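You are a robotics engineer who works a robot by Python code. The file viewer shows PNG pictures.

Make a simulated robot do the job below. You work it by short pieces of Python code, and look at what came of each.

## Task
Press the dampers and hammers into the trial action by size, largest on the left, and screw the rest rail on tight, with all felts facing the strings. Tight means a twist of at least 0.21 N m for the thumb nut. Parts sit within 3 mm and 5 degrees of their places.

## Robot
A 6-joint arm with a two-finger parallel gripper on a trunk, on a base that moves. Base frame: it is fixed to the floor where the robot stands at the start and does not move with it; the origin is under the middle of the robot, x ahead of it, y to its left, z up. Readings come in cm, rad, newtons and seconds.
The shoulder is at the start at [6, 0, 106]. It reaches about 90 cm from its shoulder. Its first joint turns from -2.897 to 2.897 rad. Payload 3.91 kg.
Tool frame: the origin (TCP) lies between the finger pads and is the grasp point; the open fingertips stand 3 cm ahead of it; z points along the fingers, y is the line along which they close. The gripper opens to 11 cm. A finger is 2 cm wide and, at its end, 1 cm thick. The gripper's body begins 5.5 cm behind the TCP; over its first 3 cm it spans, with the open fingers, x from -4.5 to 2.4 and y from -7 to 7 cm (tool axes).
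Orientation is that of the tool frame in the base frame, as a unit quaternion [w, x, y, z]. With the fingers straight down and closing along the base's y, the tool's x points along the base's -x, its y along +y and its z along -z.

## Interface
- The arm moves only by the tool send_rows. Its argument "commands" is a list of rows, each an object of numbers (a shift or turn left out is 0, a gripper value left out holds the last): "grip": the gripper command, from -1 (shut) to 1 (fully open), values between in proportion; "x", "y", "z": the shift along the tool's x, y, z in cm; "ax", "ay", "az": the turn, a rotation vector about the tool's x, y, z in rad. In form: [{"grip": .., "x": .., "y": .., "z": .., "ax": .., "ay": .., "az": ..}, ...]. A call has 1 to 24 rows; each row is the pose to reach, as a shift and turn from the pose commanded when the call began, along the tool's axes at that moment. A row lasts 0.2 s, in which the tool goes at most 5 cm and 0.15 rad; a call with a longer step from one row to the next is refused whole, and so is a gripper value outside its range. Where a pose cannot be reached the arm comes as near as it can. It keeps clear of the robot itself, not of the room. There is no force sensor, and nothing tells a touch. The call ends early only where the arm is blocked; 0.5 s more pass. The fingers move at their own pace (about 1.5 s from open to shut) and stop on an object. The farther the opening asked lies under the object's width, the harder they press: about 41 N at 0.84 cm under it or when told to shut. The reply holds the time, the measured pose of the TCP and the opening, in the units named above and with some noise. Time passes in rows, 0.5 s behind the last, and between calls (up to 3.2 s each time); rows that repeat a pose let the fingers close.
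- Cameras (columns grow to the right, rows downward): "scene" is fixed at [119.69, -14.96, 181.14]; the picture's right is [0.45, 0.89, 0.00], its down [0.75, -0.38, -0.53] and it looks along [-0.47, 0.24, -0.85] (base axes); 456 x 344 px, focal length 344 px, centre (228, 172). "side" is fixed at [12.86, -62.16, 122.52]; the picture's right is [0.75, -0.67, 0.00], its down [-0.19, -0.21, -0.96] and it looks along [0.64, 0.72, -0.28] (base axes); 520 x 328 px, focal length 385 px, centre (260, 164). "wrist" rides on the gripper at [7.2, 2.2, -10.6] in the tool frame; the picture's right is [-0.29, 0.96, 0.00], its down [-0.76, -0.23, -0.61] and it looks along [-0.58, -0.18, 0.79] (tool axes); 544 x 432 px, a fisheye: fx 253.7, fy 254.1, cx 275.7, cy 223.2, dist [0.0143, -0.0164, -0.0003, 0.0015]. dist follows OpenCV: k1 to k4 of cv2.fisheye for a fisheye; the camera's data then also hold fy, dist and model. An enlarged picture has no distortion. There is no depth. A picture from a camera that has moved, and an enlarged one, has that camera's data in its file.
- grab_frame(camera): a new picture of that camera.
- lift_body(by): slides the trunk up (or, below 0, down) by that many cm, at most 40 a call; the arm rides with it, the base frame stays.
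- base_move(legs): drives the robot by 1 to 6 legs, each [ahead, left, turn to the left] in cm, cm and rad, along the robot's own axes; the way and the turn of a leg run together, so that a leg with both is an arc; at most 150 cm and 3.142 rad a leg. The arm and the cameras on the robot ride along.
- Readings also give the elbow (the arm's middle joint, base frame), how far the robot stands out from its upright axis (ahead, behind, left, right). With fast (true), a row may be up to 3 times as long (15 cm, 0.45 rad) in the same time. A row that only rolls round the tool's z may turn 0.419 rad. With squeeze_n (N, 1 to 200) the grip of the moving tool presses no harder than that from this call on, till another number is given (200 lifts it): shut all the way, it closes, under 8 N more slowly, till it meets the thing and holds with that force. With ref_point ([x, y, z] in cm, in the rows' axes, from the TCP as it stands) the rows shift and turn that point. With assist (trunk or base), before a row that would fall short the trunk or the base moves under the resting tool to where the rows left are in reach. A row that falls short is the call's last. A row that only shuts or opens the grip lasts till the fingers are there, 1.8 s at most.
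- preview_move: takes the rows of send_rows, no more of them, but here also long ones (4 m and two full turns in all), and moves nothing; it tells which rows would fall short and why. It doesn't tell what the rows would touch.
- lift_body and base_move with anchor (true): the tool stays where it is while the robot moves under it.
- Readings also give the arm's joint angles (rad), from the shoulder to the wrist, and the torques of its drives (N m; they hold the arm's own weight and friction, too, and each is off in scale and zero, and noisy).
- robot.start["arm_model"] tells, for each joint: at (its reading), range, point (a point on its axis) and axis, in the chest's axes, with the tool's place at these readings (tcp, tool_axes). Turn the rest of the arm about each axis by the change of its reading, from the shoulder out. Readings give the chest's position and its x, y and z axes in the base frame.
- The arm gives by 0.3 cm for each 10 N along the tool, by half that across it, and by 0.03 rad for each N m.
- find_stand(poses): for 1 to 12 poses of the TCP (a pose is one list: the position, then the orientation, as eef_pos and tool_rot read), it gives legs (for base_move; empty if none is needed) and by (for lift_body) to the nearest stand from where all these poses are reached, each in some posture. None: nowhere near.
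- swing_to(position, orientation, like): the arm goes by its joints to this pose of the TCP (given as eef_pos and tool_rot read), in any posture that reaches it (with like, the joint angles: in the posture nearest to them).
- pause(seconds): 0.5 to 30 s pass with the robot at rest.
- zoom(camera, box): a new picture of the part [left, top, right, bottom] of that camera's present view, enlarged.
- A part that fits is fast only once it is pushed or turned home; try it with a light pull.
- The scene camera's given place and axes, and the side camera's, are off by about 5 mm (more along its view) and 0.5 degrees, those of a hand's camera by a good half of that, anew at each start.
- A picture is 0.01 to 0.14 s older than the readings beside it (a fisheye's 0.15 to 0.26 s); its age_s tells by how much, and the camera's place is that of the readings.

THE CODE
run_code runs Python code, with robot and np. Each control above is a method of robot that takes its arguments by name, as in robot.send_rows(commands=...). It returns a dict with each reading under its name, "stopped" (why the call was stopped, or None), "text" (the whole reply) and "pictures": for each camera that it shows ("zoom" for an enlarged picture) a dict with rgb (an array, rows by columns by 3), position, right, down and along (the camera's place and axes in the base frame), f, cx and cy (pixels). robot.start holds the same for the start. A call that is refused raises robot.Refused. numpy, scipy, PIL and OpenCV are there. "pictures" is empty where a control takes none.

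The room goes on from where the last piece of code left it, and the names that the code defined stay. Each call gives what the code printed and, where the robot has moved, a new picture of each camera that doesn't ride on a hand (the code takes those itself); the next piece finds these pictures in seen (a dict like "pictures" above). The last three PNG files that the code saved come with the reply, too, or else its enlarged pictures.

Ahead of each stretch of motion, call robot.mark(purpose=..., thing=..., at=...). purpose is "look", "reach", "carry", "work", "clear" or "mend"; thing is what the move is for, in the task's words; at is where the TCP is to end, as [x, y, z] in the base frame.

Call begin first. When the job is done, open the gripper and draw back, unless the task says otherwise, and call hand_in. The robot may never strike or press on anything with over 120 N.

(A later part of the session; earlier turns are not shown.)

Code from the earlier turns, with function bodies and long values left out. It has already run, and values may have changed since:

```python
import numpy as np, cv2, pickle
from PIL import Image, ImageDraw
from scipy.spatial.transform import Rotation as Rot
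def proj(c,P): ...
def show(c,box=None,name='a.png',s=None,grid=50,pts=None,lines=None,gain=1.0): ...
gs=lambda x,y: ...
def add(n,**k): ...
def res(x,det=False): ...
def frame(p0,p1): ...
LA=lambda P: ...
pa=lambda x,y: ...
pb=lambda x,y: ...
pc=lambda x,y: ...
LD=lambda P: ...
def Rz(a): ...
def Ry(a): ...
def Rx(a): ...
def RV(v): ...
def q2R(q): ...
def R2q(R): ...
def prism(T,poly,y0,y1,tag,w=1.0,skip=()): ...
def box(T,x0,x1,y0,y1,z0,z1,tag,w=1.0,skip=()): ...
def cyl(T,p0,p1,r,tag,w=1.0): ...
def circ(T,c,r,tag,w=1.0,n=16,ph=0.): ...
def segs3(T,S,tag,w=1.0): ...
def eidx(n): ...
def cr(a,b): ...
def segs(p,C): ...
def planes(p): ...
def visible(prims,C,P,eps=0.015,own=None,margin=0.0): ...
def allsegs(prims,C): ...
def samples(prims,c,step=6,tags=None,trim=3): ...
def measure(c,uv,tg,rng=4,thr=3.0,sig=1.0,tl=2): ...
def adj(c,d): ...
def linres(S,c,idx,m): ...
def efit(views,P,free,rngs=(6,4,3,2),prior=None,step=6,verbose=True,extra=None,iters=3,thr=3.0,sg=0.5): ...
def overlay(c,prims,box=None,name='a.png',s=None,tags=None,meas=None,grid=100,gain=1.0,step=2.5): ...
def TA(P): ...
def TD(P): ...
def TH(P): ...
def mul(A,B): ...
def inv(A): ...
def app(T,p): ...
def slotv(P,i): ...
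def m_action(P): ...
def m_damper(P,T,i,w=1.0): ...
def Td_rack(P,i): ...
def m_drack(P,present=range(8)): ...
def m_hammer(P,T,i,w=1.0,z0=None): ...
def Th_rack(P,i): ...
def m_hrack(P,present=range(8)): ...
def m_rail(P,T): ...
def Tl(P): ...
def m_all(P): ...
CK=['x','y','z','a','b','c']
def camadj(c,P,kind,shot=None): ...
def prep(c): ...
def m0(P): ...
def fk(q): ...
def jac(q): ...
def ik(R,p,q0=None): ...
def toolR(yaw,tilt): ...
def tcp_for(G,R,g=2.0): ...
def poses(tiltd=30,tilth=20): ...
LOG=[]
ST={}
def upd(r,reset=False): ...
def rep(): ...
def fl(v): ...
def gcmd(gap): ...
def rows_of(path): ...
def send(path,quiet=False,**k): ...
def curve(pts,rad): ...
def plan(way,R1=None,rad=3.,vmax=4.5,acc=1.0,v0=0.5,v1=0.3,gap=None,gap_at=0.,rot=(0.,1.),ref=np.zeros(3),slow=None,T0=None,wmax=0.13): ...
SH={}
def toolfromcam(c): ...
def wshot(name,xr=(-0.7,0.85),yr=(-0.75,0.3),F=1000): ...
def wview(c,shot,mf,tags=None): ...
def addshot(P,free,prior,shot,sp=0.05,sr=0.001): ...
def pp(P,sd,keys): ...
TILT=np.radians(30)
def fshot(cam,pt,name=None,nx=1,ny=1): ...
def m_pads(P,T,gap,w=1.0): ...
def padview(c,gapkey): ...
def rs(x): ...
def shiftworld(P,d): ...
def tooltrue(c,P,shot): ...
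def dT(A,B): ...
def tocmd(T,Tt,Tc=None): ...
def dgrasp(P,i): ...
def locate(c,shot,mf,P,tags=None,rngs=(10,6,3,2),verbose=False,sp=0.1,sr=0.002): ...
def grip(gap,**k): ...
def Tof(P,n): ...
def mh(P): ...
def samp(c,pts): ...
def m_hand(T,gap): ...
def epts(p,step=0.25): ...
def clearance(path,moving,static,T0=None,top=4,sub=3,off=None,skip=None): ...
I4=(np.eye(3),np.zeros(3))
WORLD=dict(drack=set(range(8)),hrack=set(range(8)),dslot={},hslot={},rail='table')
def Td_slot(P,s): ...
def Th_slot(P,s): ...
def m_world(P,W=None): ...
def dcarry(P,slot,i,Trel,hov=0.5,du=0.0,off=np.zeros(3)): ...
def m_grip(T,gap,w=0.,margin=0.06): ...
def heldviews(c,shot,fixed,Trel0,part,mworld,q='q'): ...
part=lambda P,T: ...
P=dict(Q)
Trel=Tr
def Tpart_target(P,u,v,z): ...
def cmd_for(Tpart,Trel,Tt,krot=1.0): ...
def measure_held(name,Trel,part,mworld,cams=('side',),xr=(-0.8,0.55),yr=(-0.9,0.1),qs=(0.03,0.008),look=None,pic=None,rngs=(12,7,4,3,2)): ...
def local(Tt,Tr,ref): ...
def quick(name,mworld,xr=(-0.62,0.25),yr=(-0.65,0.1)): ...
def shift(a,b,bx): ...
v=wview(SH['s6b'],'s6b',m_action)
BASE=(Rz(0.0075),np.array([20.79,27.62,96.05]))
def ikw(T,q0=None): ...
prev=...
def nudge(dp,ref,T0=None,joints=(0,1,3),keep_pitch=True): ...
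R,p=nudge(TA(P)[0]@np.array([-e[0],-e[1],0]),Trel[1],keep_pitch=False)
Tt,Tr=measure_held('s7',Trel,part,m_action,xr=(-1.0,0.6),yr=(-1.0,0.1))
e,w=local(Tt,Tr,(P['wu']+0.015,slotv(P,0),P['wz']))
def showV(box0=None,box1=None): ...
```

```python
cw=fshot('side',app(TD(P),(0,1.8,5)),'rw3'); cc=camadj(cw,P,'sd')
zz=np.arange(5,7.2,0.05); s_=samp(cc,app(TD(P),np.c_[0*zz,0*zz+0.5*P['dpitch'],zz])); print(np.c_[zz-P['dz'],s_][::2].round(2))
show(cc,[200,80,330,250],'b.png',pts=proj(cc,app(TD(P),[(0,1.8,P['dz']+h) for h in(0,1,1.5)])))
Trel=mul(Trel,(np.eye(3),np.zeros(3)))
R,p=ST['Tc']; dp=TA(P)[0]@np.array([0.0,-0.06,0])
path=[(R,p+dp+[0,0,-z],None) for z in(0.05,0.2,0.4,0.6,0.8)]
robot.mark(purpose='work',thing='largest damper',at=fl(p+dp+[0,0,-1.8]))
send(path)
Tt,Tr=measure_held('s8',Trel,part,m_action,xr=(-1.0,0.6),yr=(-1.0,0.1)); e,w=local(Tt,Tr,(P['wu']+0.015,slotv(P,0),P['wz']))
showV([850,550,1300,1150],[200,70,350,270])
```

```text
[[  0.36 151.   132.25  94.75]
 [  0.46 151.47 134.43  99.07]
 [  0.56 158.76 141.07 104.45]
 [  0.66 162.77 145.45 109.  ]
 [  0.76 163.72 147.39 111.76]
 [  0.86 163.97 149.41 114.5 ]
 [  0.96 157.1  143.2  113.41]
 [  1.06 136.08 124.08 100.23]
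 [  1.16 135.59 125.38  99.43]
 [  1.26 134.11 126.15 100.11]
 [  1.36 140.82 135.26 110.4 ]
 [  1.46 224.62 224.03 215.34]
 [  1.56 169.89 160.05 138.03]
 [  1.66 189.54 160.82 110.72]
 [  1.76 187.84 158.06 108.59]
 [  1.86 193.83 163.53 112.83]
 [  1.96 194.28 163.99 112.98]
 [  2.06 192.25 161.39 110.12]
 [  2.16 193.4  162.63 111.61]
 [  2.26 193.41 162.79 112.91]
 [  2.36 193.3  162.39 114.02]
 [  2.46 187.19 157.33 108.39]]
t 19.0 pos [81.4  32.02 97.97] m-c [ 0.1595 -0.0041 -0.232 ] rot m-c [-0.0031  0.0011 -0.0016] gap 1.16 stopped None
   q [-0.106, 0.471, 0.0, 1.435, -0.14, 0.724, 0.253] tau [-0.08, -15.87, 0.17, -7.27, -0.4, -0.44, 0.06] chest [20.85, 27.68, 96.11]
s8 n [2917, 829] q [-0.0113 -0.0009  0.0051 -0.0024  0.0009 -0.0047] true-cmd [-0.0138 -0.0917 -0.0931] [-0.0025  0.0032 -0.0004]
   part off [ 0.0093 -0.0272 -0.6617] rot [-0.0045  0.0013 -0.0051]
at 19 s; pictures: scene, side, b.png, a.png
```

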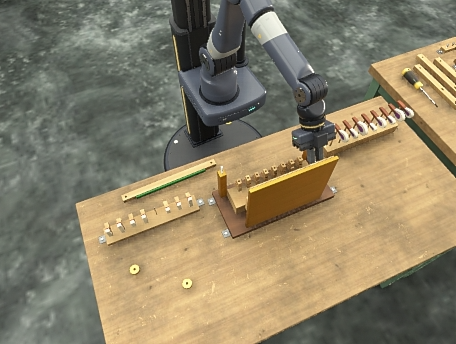

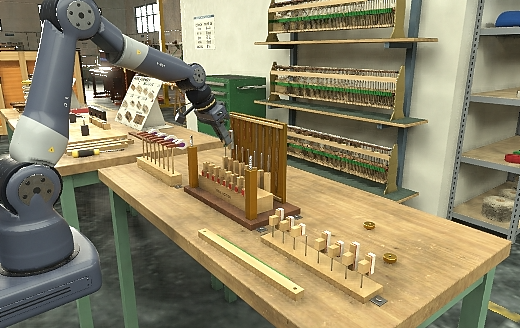

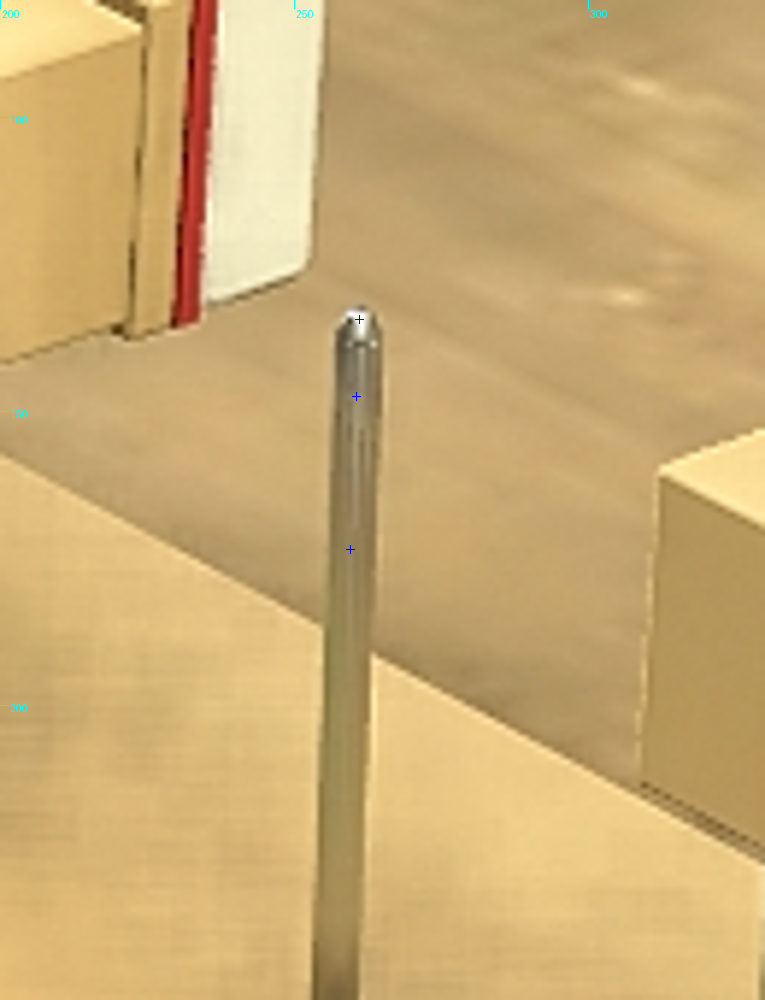

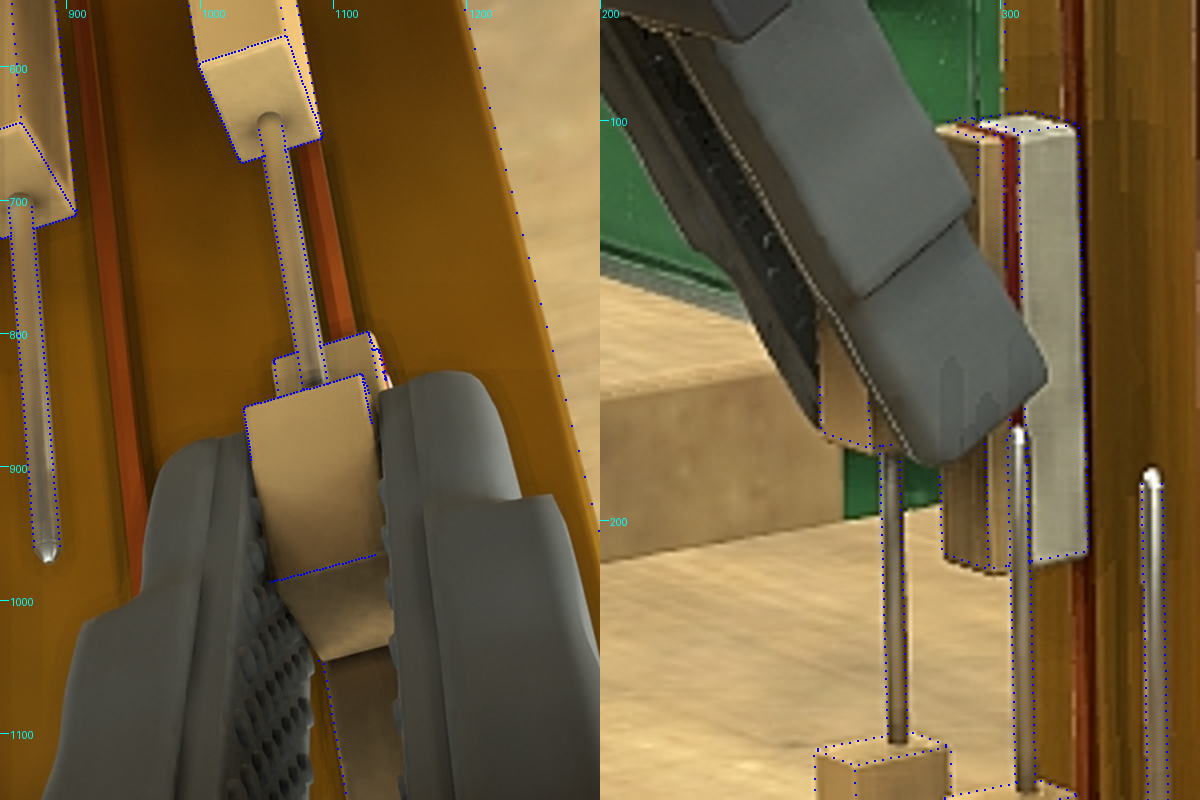

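```python
def Cmat(R): return 0.015*np.eye(3)+0.015*np.outer(R[:,2],R[:,2])
R,p=ST['Tc']; p_home=p+[0,0,-(1.55-0.70)]; over=Cmat(R)@np.array([0,0,-15.]); print(over)
path=[(R,p+(p_home-p)*f,None) for f in(0.35,0.7,1.0)]+[(R,p_home+over*f,None) for f in(0.5,1.0,1.0)]
send(path)
Tt,Tr=measure_held('s9',Trel,part,m_action,xr=(-1.0,0.6),yr=(-1.0,0.1),qs=(0.06,0.02)); e,w=local(Tt,Tr,(P['wu']+0.015,slotv(P,0),P['wz']))
showV([850,550,1300,1150],[200,70,350,270])
```

```text
[ 0.0974 -0.0067 -0.3933]
t 20.3 pos [81.36 32.05 97.28] m-c [0.0221 0.0326 0.3213] rot m-c [ 0.0013  0.001  -0.0025] gap 1.16 stopped None
   q [-0.106, 0.483, 0.0, 1.445, -0.14, 0.7, 0.257] tau [-0.37, -10.39, 0.08, -4.63, -0.15, -0.39, -0.01] chest [20.73, 27.58, 96.06]
s9 n [2863, 905] q [-0.0151  0.0017  0.0084 -0.0005 -0.0001 -0.0045] true-cmd [-0.0893 -0.068   0.2348] [ 0.0004  0.0029 -0.0012]
   part off [ 0.0266  0.0016 -1.5738] rot [ 0.0003  0.0002 -0.0058]
at 20 s; pictures: scene, side, a.png
```

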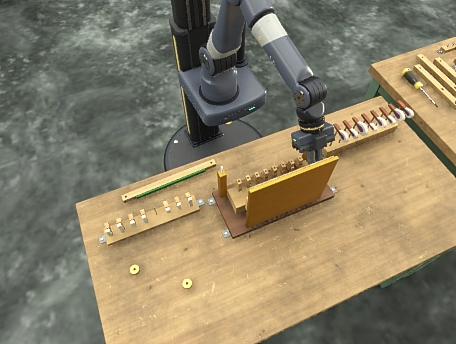

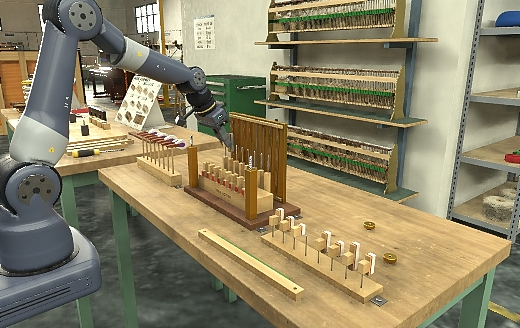

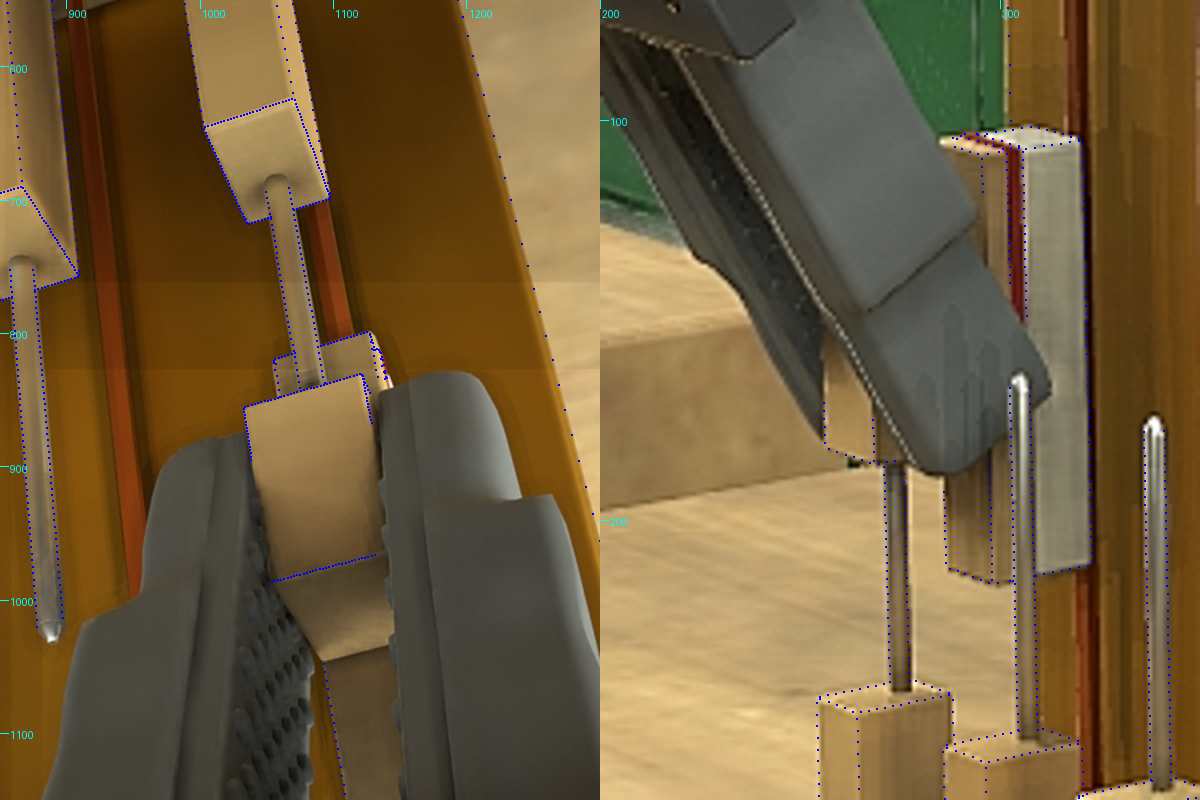

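```python
R,p=ST['Tc']; over2=Cmat(R)@np.array([0,0,-21.])
send([(R,p+over2*f,None) for f in(0.4,0.8,1.0,1.0)])
Tt,Tr=measure_held('s10',Trel,part,m_action,xr=(-1.0,0.6),yr=(-1.0,0.1),qs=(0.06,0.02)); e,w=local(Tt,Tr,(P['wu']+0.015,slotv(P,0),P['wz']))
showV([850,550,1300,1150],[200,70,350,270])
```

```text
t 21.2 pos [81.35 32.05 97.25] m-c [-0.1243  0.0419  0.842 ] rot m-c [ 0.0005 -0.0072 -0.0006] gap 1.16 stopped None
   q [-0.106, 0.483, 0.0, 1.45, -0.145, 0.689, 0.26] tau [-0.02, -6.1, 0.03, -1.54, -0.31, 0.08, 0.04] chest [20.69, 27.62, 96.03]
s10 n [2885, 911] q [-0.0252  0.0043  0.0213  0.0031  0.0098 -0.0026] true-cmd [-0.2411 -0.0574  0.7625] [-0.0009 -0.0058 -0.0016]
   part off [ 0.0271  0.0024 -1.5763] rot [ 0.0032  0.0012 -0.0042]
at 21 s; pictures: scene, side, a.png
```

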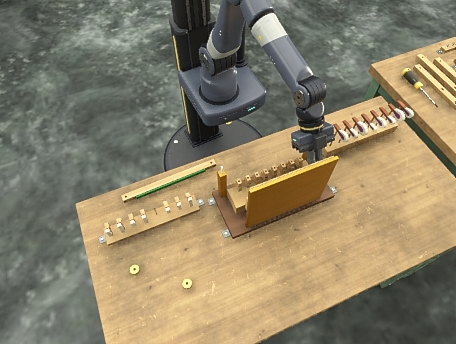

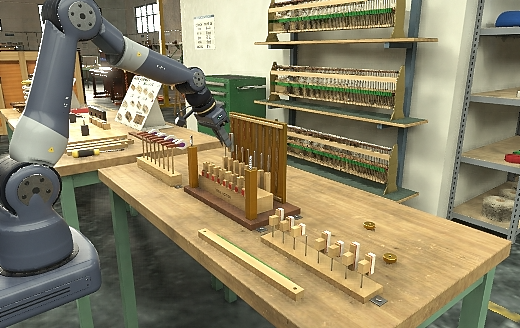

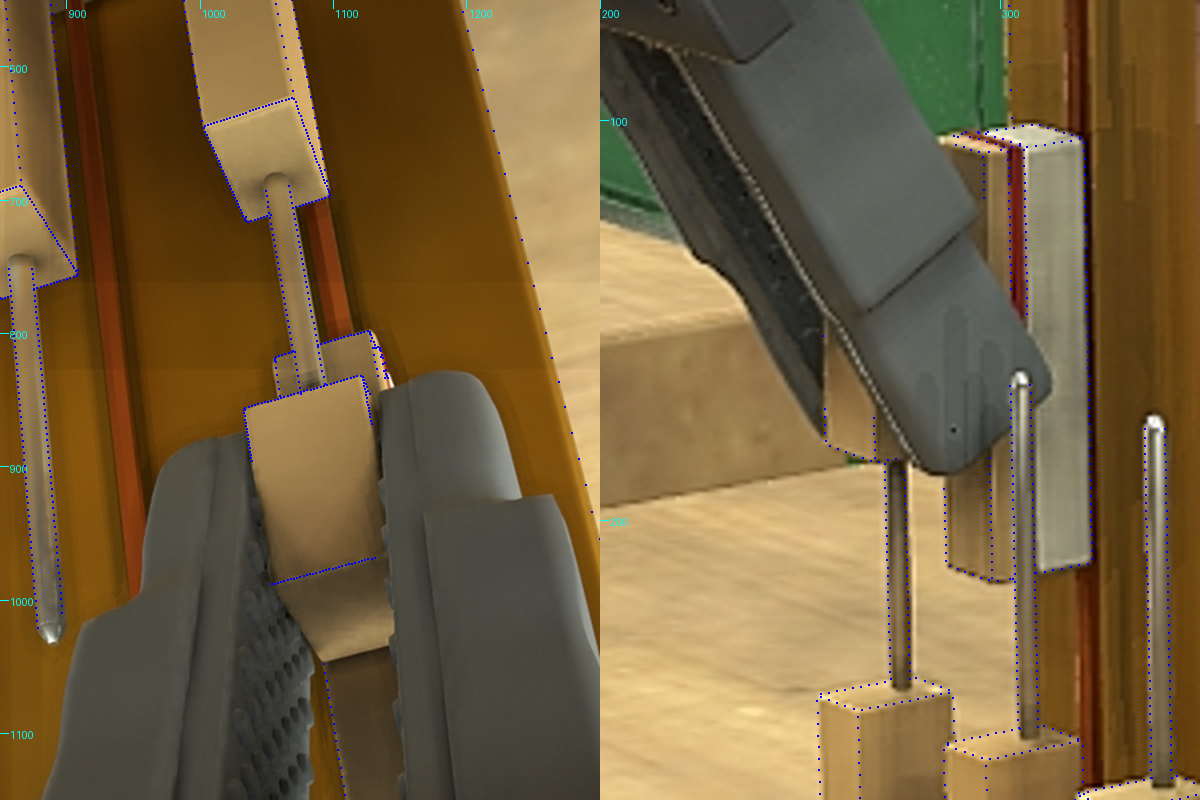

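```python
R,p=ST['Tc']; OFF=np.array([-0.04,-0.07,-0.135]); pn=Tt[1]-OFF; print(pn-p)
pl=pn+Cmat(R)@np.array([0,0,9.])
send([(R,p+(pl-p)*f,None) for f in(0.4,0.8,1.0,1.0)])
Tt,Tr=measure_held('s11',Trel,part,m_action,xr=(-1.0,0.6),yr=(-1.0,0.1),qs=(0.06,0.02)); e,w=local(Tt,Tr,(P['wu']+0.015,slotv(P,0),P['wz']))
showV([850,550,1300,1150],[200,70,350,270])
```

```text
[-0.2011  0.0126  0.8975]
t 22.1 pos [81.36 32.05 97.26] m-c [ 0.1452  0.0253 -0.2815] rot m-c [-0.0013 -0.0028 -0.0011] gap 1.16 stopped None
   q [-0.106, 0.478, 0.0, 1.452, -0.143, 0.695, 0.26] tau [0.16, -17.46, 0.19, -9.49, -0.65, -0.8, -0.05] chest [20.82, 27.57, 96.0]
s11 n [2786, 907] q [-0.0273  0.0056  0.0263  0.0036  0.012  -0.0029] true-cmd [ 0.0288 -0.0756 -0.3719] [-0.0005 -0.0027 -0.0023]
   part off [ 0.026   0.0027 -1.575 ] rot [ 0.004   0.0066 -0.0053]
at 22 s; pictures: scene, side, a.png
```

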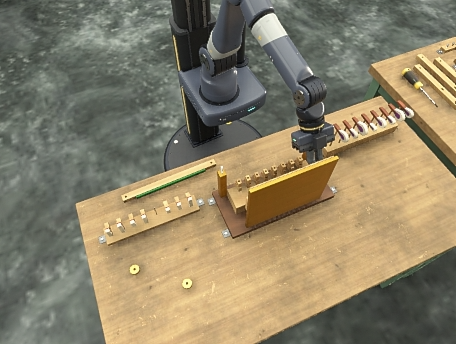

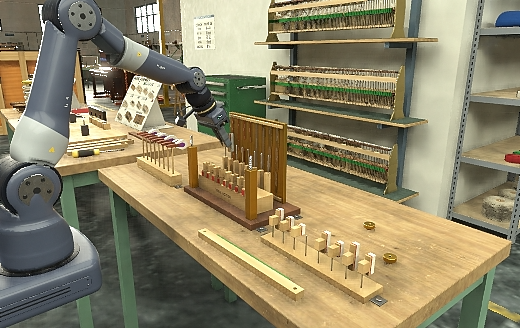

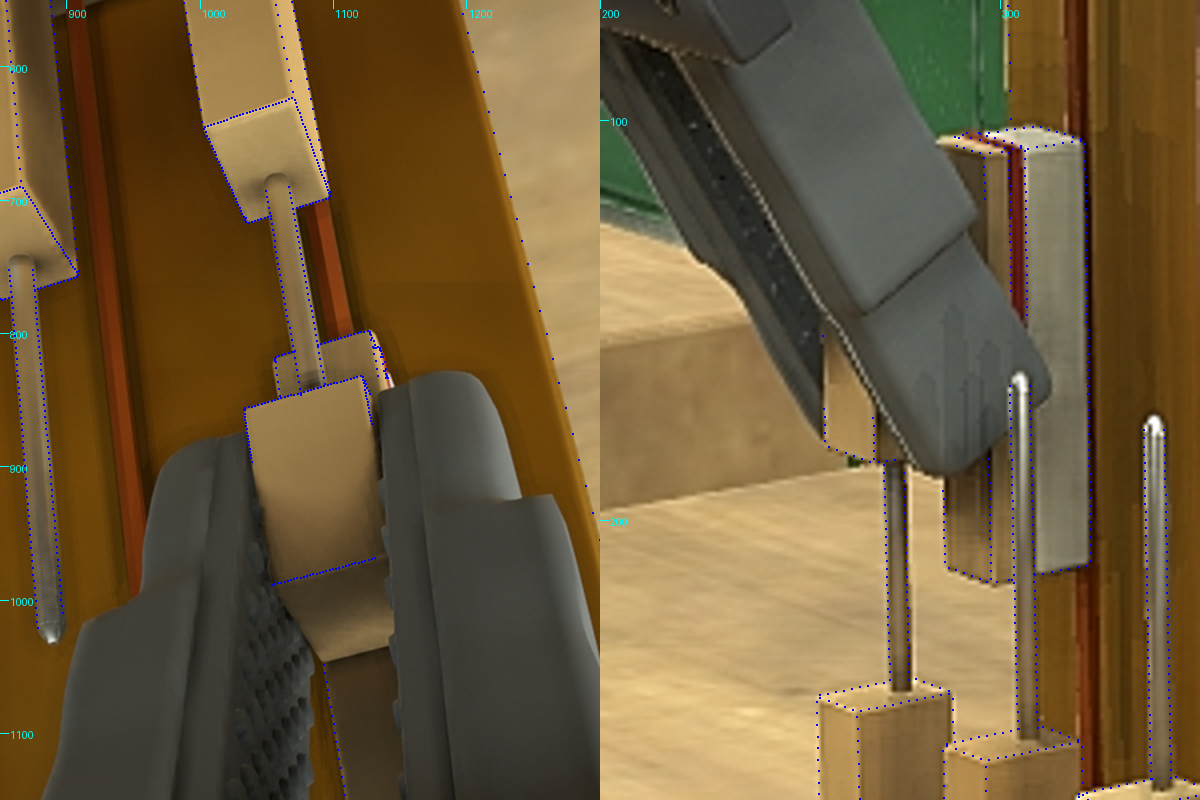

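```python
P['dseat']=P['wz']-1.575; P['dwz']=P['dz']+1.55; UD=7.02
WORLD['dslot'][0]=3
OFFS=dict(rack=[np.array([0.001,-0.083,-0.19]),np.array([0.001,-0.126,-0.086])],act=[np.array(x) for x in[(-0.073,0.06,-0.176),(-0.013,-0.128,-0.168),(-0.093,-0.033,-0.137),(-0.014,-0.092,-0.12)]])
def offs(k,lam=0.8):
    a=np.array(OFFS[k]); w=lam**np.arange(len(a))[::-1]; return (a*w[:,None]).sum(0)/w.sum()
GREF=np.array([0,0,2.0])
def release(gap,Tt,key):
    R,p=ST['Tc']; pn=Tt[1]-offs(key); return send([(R,pn,gap),(R,pn,gap),(R,pn,gap)],quiet=True)
def to_damper(i,run=True):
    A=TA(P); R0,p0=ST['Tc']; G0=app(ST['Tc'],GREF); R,p=dgrasp(P,i); G=p+2*R[:,2]-offs('rack')
    v0=app(inv(A),G0)[1]
    way=[G0-5.5*R0[:,2]]+[app(A,(1.5,-20.5,20.8)),G-7.5*R[:,2],G]
    path=plan(way,R,rad=[2.5,8,4],ref=GREF,gap=2.5,gap_at=8,slow=[(0,1.5,1.2),(-2,0,1.2)],v0=0.4,v1=0.2)
    out=clearance(path,m_hand(I4,2.0),m_world(P),top=6,off=(np.eye(3),offs('rack')))
    assert out[0][1][0]>0.15
    if run:
        robot.mark(purpose='reach',thing='damper',at=fl(path[-1][1])); send(path)
    return path
def pick_damper(i):
    mr=lambda P:m_drack(P,WORLD['drack'])
    n='pd%d'%i; c=wshot(n,(-0.6,0.6),(-0.7,0.1),F=1100); Tt=locate(c,n,mr,P); OFFS['rack'].append(Tt[1]-ST['Tc'][1])
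    e=dT(Tt,dgrasp(P,i)); print('grasp err',e); assert np.abs(e[0]).max()<0.3
    grip(0,quiet=True); print('gap',ST['gap']); assert 1.05<ST['gap']<1.25
    n+='b'; c=wshot(n,(-0.6,0.6),(-0.7,0.1),F=1100); Tt=locate(c,n,mr,P,tags=lambda t:not t.startswith('d%d'%i))
    Trel0=mul(inv(Tt),Td_rack(P,i)); f0={}
    for k in CK: P['q'+k]=0.
    addshot(P,f0,{},'q',0.04,0.012); Tn=toolfromcam(c)
    mh=lambda P:m_damper(P,mul(mul(Tn,Trel0),Tof(P,'q')),i)+m_grip(Tn,c['gap'],margin=0.0)
    Q,sd,M=efit([(lambda P:camadj(c,P,'wr'),mh,None)],P,f0,rngs=(8,5,3,2),step=4,verbose=False)
    Trel=mul(Trel0,Tof(Q,'q')); print('q',np.array([Q[k] for k in f0]),'Trel',Trel[1],Rot.from_matrix(Trel[0]@toolR(0,TILT)).as_rotvec())
    overlay(camadj(c,Q,'wr'),mh(Q),[400,300,950,880],'b.png',s=1.2)
    WORLD['drack'].discard(i); return Trel
robot.mark(purpose='clear',thing='largest damper',at=fl(ST['Tc'][1]-5*ST['Tc'][0][:,2]))
release(2.0,Tt,'act'); rep()
path=to_damper(6,run=False); print(len(path))
```

```text
t 23.0 pos [81.37 31.92 97.32] m-c [ 0.081  -0.0865  0.0057] rot m-c [-0.0008 -0.0028 -0.003 ] gap 2.07 stopped None
   q [-0.106, 0.48, 0.0, 1.452, -0.145, 0.695, 0.26] tau [-0.75, -15.81, 0.13, -7.66, -0.28, -0.35, 0.01] chest [20.81, 27.55, 96.03]
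clear: fing/d3blk 0.36@0, fing/d3red 0.38@0, fing/d6blk 0.40@22, fing2/d6blk 0.40@23, fing/d6red 0.41@22, fing/d3wood 0.41@0
24
at 23 s; pictures: scene, side
```

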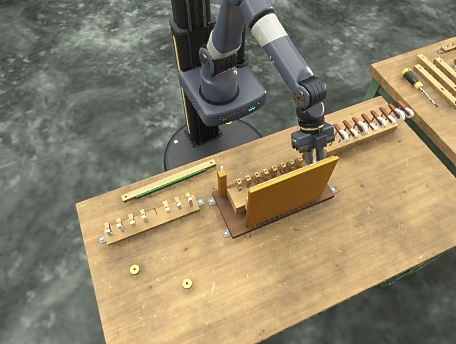

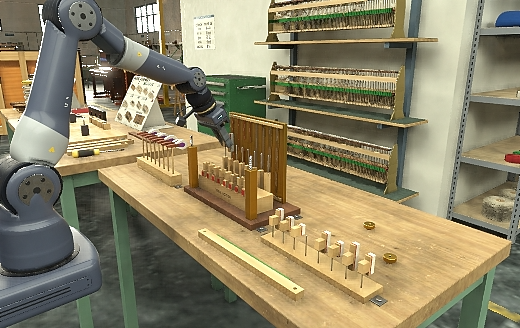

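```python
def to_damper(i,run=True):
    A=TA(P); R0,p0=ST['Tc']; G0=app(ST['Tc'],GREF); R,p=dgrasp(P,i); G=p+2*R[:,2]-offs('rack')
    way=[G0-5.5*R0[:,2]]+[app(A,(1.5,-20.5,20.8)),G-8.5*R[:,2],G]
    path=plan(way,R,rad=[2.5,8,4],ref=GREF,gap=2.6,gap_at=8,slow=[(0,1.5,1.2),(-2,0,1.3)],v0=0.5,v1=0.25,acc=1.1,vmax=4.7)
    out=clearance(path,m_hand(I4,2.0),m_world(P),top=5,off=(np.eye(3),offs('rack'))); print(len(path))
    assert out[0][1][0]>0.15
    if run:
        robot.mark(purpose='reach',thing='next damper by size',at=fl(path[-1][1])); send(path)
    return path
to_damper(6)
Trel=pick_damper(6)
```

```text
clear: fing/d3blk 0.36@0, fing/d3red 0.38@0, fing/d6blk 0.40@21, fing2/d6blk 0.40@22, fing/d6red 0.41@22
23
t 28.5 pos [ 66.59 -25.22  87.54] m-c [-0.0148 -0.0873  0.1157] rot m-c [-0.0003 -0.0067 -0.0009] gap 2.55 stopped None
   q [1.054, 0.995, 0.0, 0.873, 0.475, 1.035, -1.178] tau [-0.76, -24.12, 0.04, -7.02, 0.33, -0.12, -0.01] chest [20.66, 27.44, 96.04]
pd6 corr [-0.3191 -0.096   0.0176  0.0018 -0.0044  0.0007] sd [0.0073 0.0106 0.0078 0.0004 0.0007 0.0006] 625
   true [ 66.2352 -25.2952  87.4542] true-cmd [-0.3696 -0.1625  0.0298] [ 0.0006 -0.0076  0.0008] true-meas [-0.3548 -0.0752 -0.0858] [ 0.0009 -0.0009  0.0016]
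grasp err (array([-0.3706, -0.0556,  0.1621]), array([ 0.0006, -0.0076,  0.0008]))
Traceback (most recent call last):
  File "code41", line 12, in <module>
    Trel=pick_damper(6)
  File "code40", line 23, in pick_damper
    e=dT(Tt,dgrasp(P,i)); print('grasp err',e); assert np.abs(e[0]).max()<0.3
                                                       ^^^^^^^^^^^^^^^^^^^^^^
AssertionError
at 29 s; pictures: scene, side, 313_zoom.png, 314_zoom.png, 315_zoom.png
```

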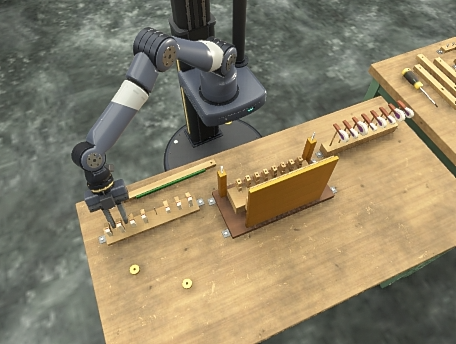

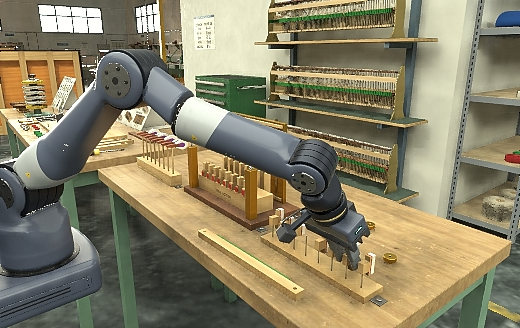

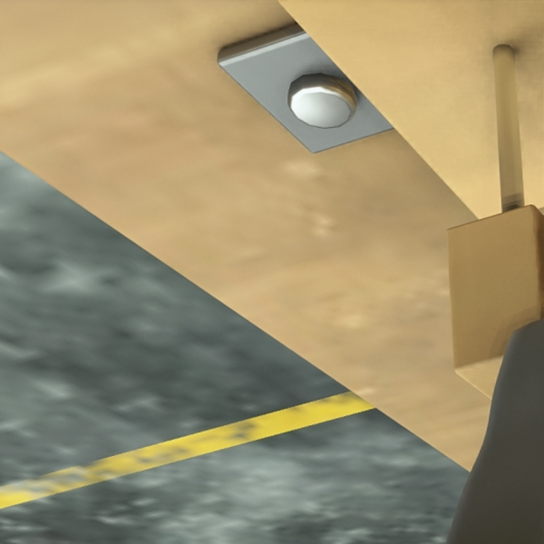

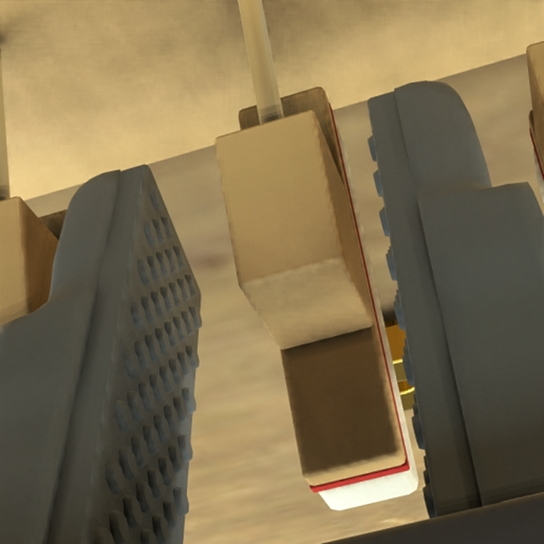

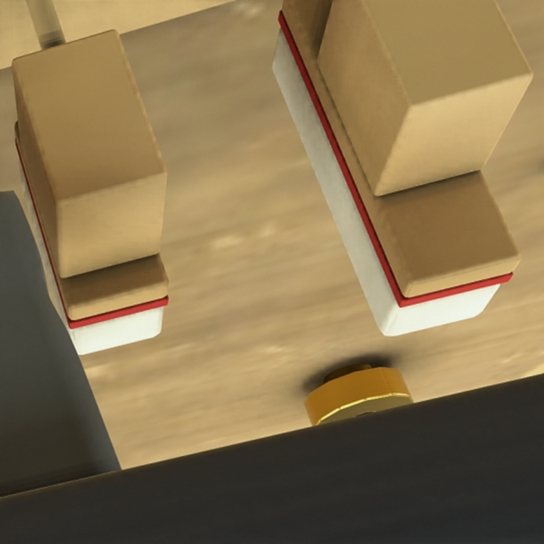

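```python
mr=lambda P:m_drack(P,WORLD['drack'])
c=wshot('t1',(-0.6,0.6),(-0.7,0.1),F=1100); print(shift(SH['pd6'],c,(500,300,700,500)),c['position']-SH['pd6']['position'])
Tt=locate(c,'t1',mr,P,rngs=(24,16,10,6,3,2),verbose=True); print(dT(Tt,dgrasp(P,6)))
v=wview(c,'t1',mr); overlay(v[0](P),v[1](P),None,'a.png')
```

```text
[-0.03 -0.22] [0. 0. 0.]
rng 24  1238:2.03
rng 16  1234:0.85
rng 10  1230:0.74
rng 6  1225:0.69
rng 3  1217:0.58
rng 2  1201:0.55
t1 corr [-0.0708 -0.1826 -0.0474  0.0016  0.002  -0.0003] sd [0.0048 0.0071 0.0055 0.0003 0.0005 0.0004] 1201
   true [ 66.4426 -25.3941  87.3208] true-cmd [-0.1622 -0.2614 -0.1036] [ 0.0004 -0.0012 -0.0002] true-meas [-0.1474 -0.1741 -0.2192] [0.0007 0.0055 0.0006]
(array([-0.1632, -0.1545,  0.0287]), array([ 0.0004, -0.0012, -0.0002]))
at 29 s; pictures: a.png
```

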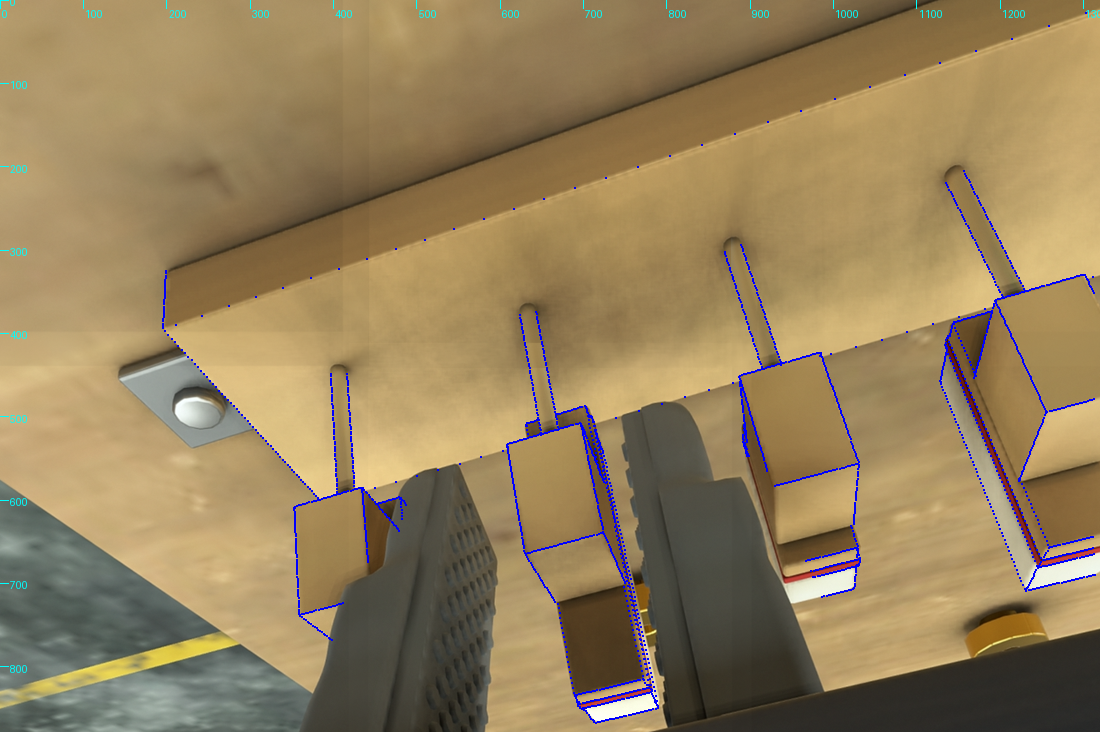

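```python
RN=(24,16,10,6,3,2)
def locate(c,shot,mf,P,tags=None,rngs=RN,verbose=False,sp=0.12,sr=0.003):
    f0={}; addshot(P,f0,{},shot,sp,sr)
    Q,sd,M=efit([wview(c,shot,mf,tags)],P,f0,rngs=rngs,verbose=verbose,prior={k:0. for k in f0})
    P.update({k:Q[k] for k in f0}); Tt=tooltrue(c,P,shot)
    v=wview(c,shot,mf,tags); n=len(samples(v[1](P),v[0](P),6,tags)[0])
    print(shot,'found %d/%d'%(len(M[0][0]),n),'true-cmd',*dT(Tt,ST['Tc']))
    return Tt
def pick_damper(i,Tt=None):
    mr=lambda P:m_drack(P,WORLD['drack']); n='pd%d'%i
    if Tt is None: c=wshot(n,(-0.6,0.6),(-0.7,0.1),F=1100); Tt=locate(c,n,mr,P)
    OFFS['rack'].append(Tt[1]-ST['Tc'][1])
    e=dT(Tt,dgrasp(P,i)); print('grasp err',e); assert np.abs(e[0]).max()<0.35
    R,p=ST['Tc']
    if np.abs(e[0][:2]).max()>0.1: p=p-0.7*e[0]*[1,1,0]; send([(R,p,None),(R,p,0)],quiet=True)
    else: grip(0,quiet=True)
    print('gap',ST['gap']); assert 1.05<ST['gap']<1.25
    n+='b'; c=wshot(n,(-0.6,0.6),(-0.7,0.1),F=1100); Tt=locate(c,n,mr,P,tags=lambda t:not t.startswith('d%d'%i))
    Trel0=mul(inv(Tt),Td_rack(P,i)); f0={}
    for k in CK: P['q'+k]=0.
    addshot(P,f0,{},'q',0.04,0.012); Tn=toolfromcam(c)
    mh=lambda P:m_damper(P,mul(mul(Tn,Trel0),Tof(P,'q')),i)+m_grip(Tn,c['gap'],margin=0.0)
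    Q,sd,M=efit([(lambda P:camadj(c,P,'wr'),mh,None)],P,f0,rngs=(8,5,3,2),step=4,verbose=False)
    Trel=mul(Trel0,Tof(Q,'q')); print('q',np.array([Q[k] for k in f0]),'Trel',Trel[1],Rot.from_matrix(Trel[0]@toolR(0,TILT)).as_rotvec())
    overlay(camadj(c,Q,'wr'),mh(Q),[400,300,950,880],'b.png',s=1.2)
    WORLD['drack'].discard(i); return Trel
def measure_held(name,Trel,part,mworld,cams=('side',),xr=(-1.0,0.6),yr=(-1.0,0.1),qs=(0.03,0.008),look=None,rngs=(6,4,3,2)):
    c=wshot(name,xr,yr,F=1100); pt=look if look is not None else ST['Tm'][1]+[0,0,-2]
    fx=[fshot(k,pt,name+k) for k in cams]
    f0={}; pr={}
    for k in CK: P['q'+k]=0.
    addshot(P,f0,pr,name,0.12,0.003)
    V=heldviews(c,name,fx,Trel,part,mworld)
    Q,sd,M=efit([wview(c,name,lambda P:mworld(P)+[dict(x,w=0) for x in part(P,mul(toolfromcam(c),Trel))])],P,f0,rngs=(24,16,10,6),verbose=False,prior=pr)
    addshot(Q,f0,pr,'q',*qs)
    Q,sd,M=efit(V,Q,f0,rngs=rngs,verbose=False,prior=pr,step=4)
    P.update({k:Q[k] for k in f0}); Tt=tooltrue(c,P,name); Tr=mul(Trel,Tof(P,'q'))
    print(name,'n',['%d/%d'%(len(m[0]),len(samples(v[1](P),v[0](P),4)[0])) for m,v in zip(M,V)],'q',np.array([P['q'+k] for k in CK]),'true-cmd',*dT(Tt,ST['Tc']))
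    ST['V']=V
    return Tt,Tr
def m_act(P):
    o=m_action(P)
    for s,i in WORLD['dslot'].items(): o+=m_damper(P,Td_slot(P,s),i,w=0)
    for s,i in WORLD['hslot'].items(): o+=m_hammer(P,Th_slot(P,s),i,w=0)
    return o
def Td_slot(P,s): return mul(TA(P),(np.eye(3),np.array([7.025,slotv(P,s),P['dseat']])))
def carry_damper(slot,i,Trel):
    path=dcarry(P,slot,i,Trel,du=UD-P['wu']-0.03,hov=0.45,off=-offs('act'))
    out=clearance(path,m_hand(I4,1.2)+m_damper(P,Trel,i),m_world(P),top=7,skip=lambda a,b:b=='rwire%d'%i,off=(np.eye(3),offs('act')))
    assert out[0][1][0]>0.15
    robot.mark(purpose='carry',thing='damper %d of 8'%(slot+1),at=fl(path[-1][1])); send(path)
    part=lambda P,T:m_damper(P,T,i)
    Tt,Tr=measure_held('hd%d'%slot,Trel,part,m_act); e,w=local(Tt,Tr,(UD,slotv(P,slot),P['wz']))
    OFFS['act'].append(Tt[1]-ST['Tc'][1]); showV([850,550,1300,1150],[200,70,350,270]); return Tt,Tr
Trel=pick_damper(6,Tt)
Tt,Tr=carry_damper(1,6,Trel)
```

```text
grasp err (array([-0.1632, -0.1545,  0.0287]), array([ 0.0004, -0.0012, -0.0002]))
gap 1.17
pd6b found 1013/1041 true-cmd [-0.1641 -0.1876 -0.1616] [ 0.001  -0.0011  0.0013]
q [ 0.0114  0.0245  0.0022  0.0011 -0.0026  0.0077] Trel [0.6596 0.0014 2.8521] [-0.002   0.0001 -0.0023]
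clear: d6felt/strings 0.22@21, fing/wire1 0.46@22, d6blk/wire1 0.60@22, fing2/d5blk 0.74@0, d6felt/bar 0.75@19, fing/d3blk 0.81@22, fing/d3red 0.81@21
t 34.9 pos [81.15 28.89 99.22] m-c [ 0.0925 -0.1157  0.0183] rot m-c [-0.0025  0.0013 -0.0049] gap 1.16 stopped None
   q [-0.04, 0.449, 0.0, 1.435, -0.091, 0.74, 0.169] tau [-0.72, -15.08, 0.03, -7.43, -0.23, -0.36, 0.04] chest [20.83, 27.59, 96.1]
hd1 n ['3092/3338', '764/771'] q [0.0013 0.001  0.0008 0.004  0.0003 0.0035] true-cmd [-0.0706 -0.0812 -0.231 ] [-0.0022  0.0025 -0.0027]
   part off [-0.059  -0.0333  0.3626] rot [0.0017 0.0027 0.0008]
at 35 s; pictures: scene, side, b.png, a.png
```

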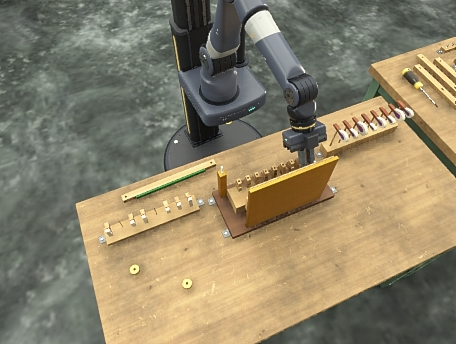

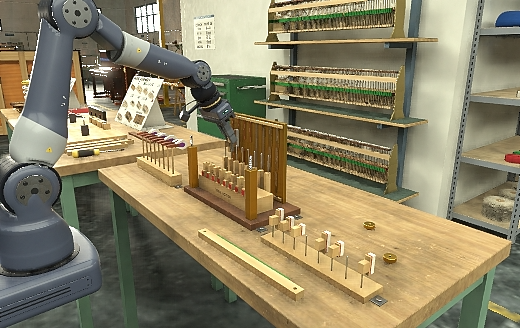

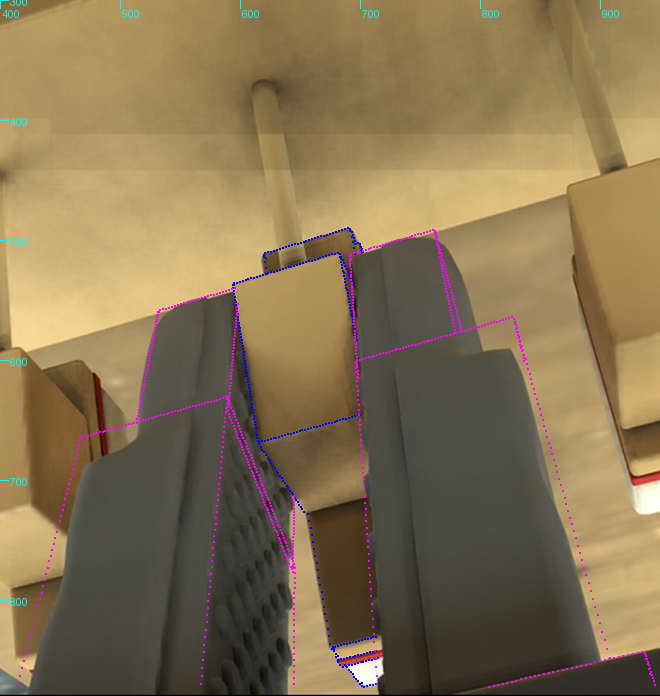

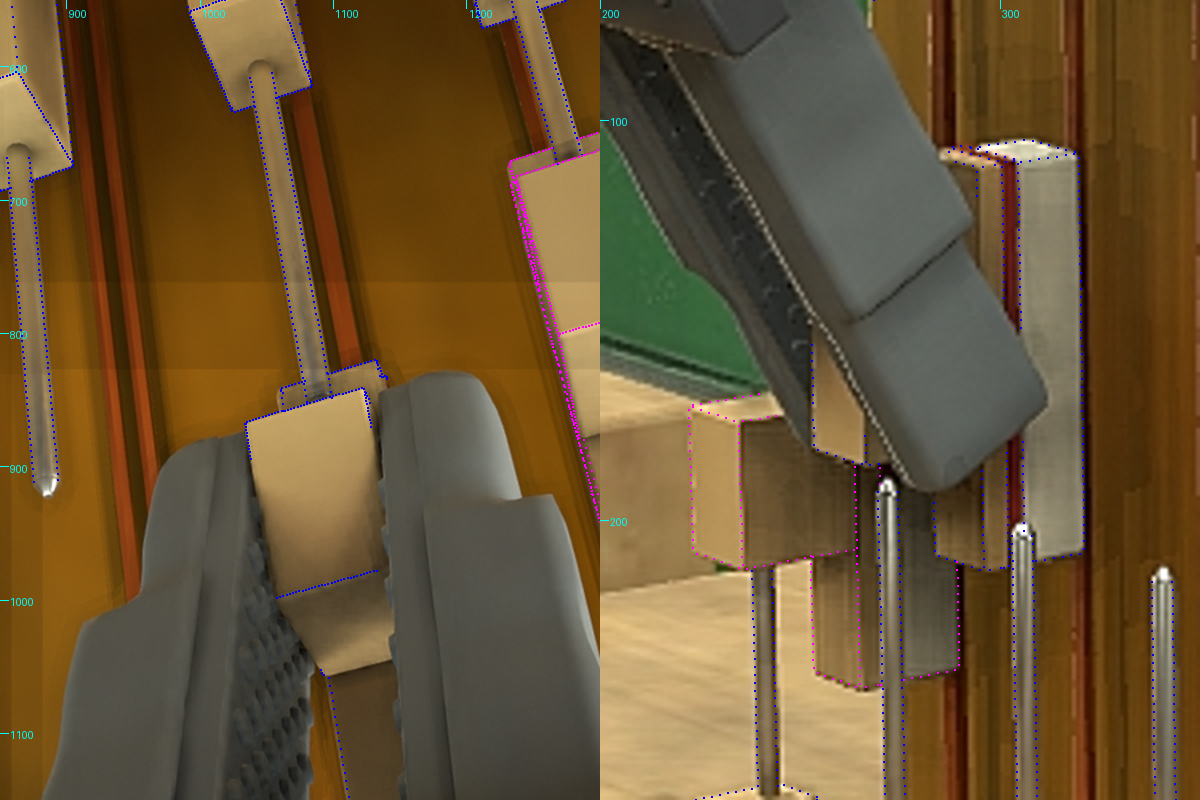

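```python
def pcmd(u,v,z,Tr,key='act'):
    R,_=ST['Tc']; return app(TA(P),(u,v,z))-offs(key)-R@Tr[1]
def insert_damper(slot,i,Tr):
    R,p=ST['Tc']; v=slotv(P,slot); part=lambda P,T:m_damper(P,T,i)
    robot.mark(purpose='work',thing='damper %d of 8'%(slot+1),at=fl(pcmd(UD,v,P['dseat'],Tr)))
    send([(R,pcmd(UD,v,P['wz']+z,Tr),None) for z in(0.2,0.0,-0.2,-0.42,-0.65)],quiet=True)
    Tt,Tr2=measure_held('id%d'%slot,Tr,part,m_act,xr=(-0.8,0.5),yr=(-0.9,0.1)); e,w=local(Tt,Tr2,(UD,v,P['wz']))
    showV([650,450,1100,1050],[200,70,350,270])
    assert e[2]<-0.4, 'not on the wire'
    p0=ST['Tc'][1]; ph=pcmd(UD,v,P['dseat'],Tr); C=Cmat(R)
    path=[(R,p0+(ph-p0)*f,None) for f in(0.4,0.9)]+[(R,ph+C@[0,0,-F],None) for F in(12,24,32,32)]+[(R,ph+C@[0,0,F],None) for F in(-12,4,9,9)]
    send(path)
    Tt,Tr2=measure_held('fd%d'%slot,Tr,part,m_act,xr=(-0.8,0.5),yr=(-0.9,0.1),qs=(0.06,0.02)); e,w=local(Tt,Tr2,(UD,v,P['wz']))
    showV([650,450,1100,1050],[200,70,350,270])
    pull=(ST['Tc'][1]+offs('act')-Tt[1])[2]; print('pull deflection',round(pull,3))
    assert abs(e[2]+1.575)<0.04 and pull>0.1,'not fast'
    WORLD['dslot'][slot]=i
    return Tt
Tt=insert_damper(1,6,Tr)
```

```text
id1 n ['2250/2393', '894/899'] q [-0.0017  0.0019  0.0049 -0.0006  0.0003 -0.0007] true-cmd [-0.0434 -0.0263 -0.0649] [-0.0031  0.0016 -0.0024]
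   part off [ 0.0014  0.0298 -0.5408] rot [0.0002 0.002  0.0004]
t 38.3 pos [80.98 28.99 97.06] m-c [-0.0553 -0.024  -0.3778] rot m-c [ 0.0003 -0.0008 -0.    ] gap 1.16 stopped None
   q [-0.042, 0.471, 0.0, 1.468, -0.099, 0.682, 0.182] tau [-2.19, -16.81, -0.02, -7.94, 0.02, -0.66, 0.08] chest [20.85, 27.57, 96.08]
fd1 n ['2316/2450', '1046/1053'] q [-0.0041  0.0078  0.0107  0.0065  0.0018  0.0048] true-cmd [ 0.0292 -0.0589 -0.4297] [-0.0015 -0.0016 -0.0027]
   part off [ 0.0237  0.0129 -1.5859] rot [0.0092 0.0004 0.0056]
pull deflection 0.259
at 38 s; pictures: scene, side, a.png
```

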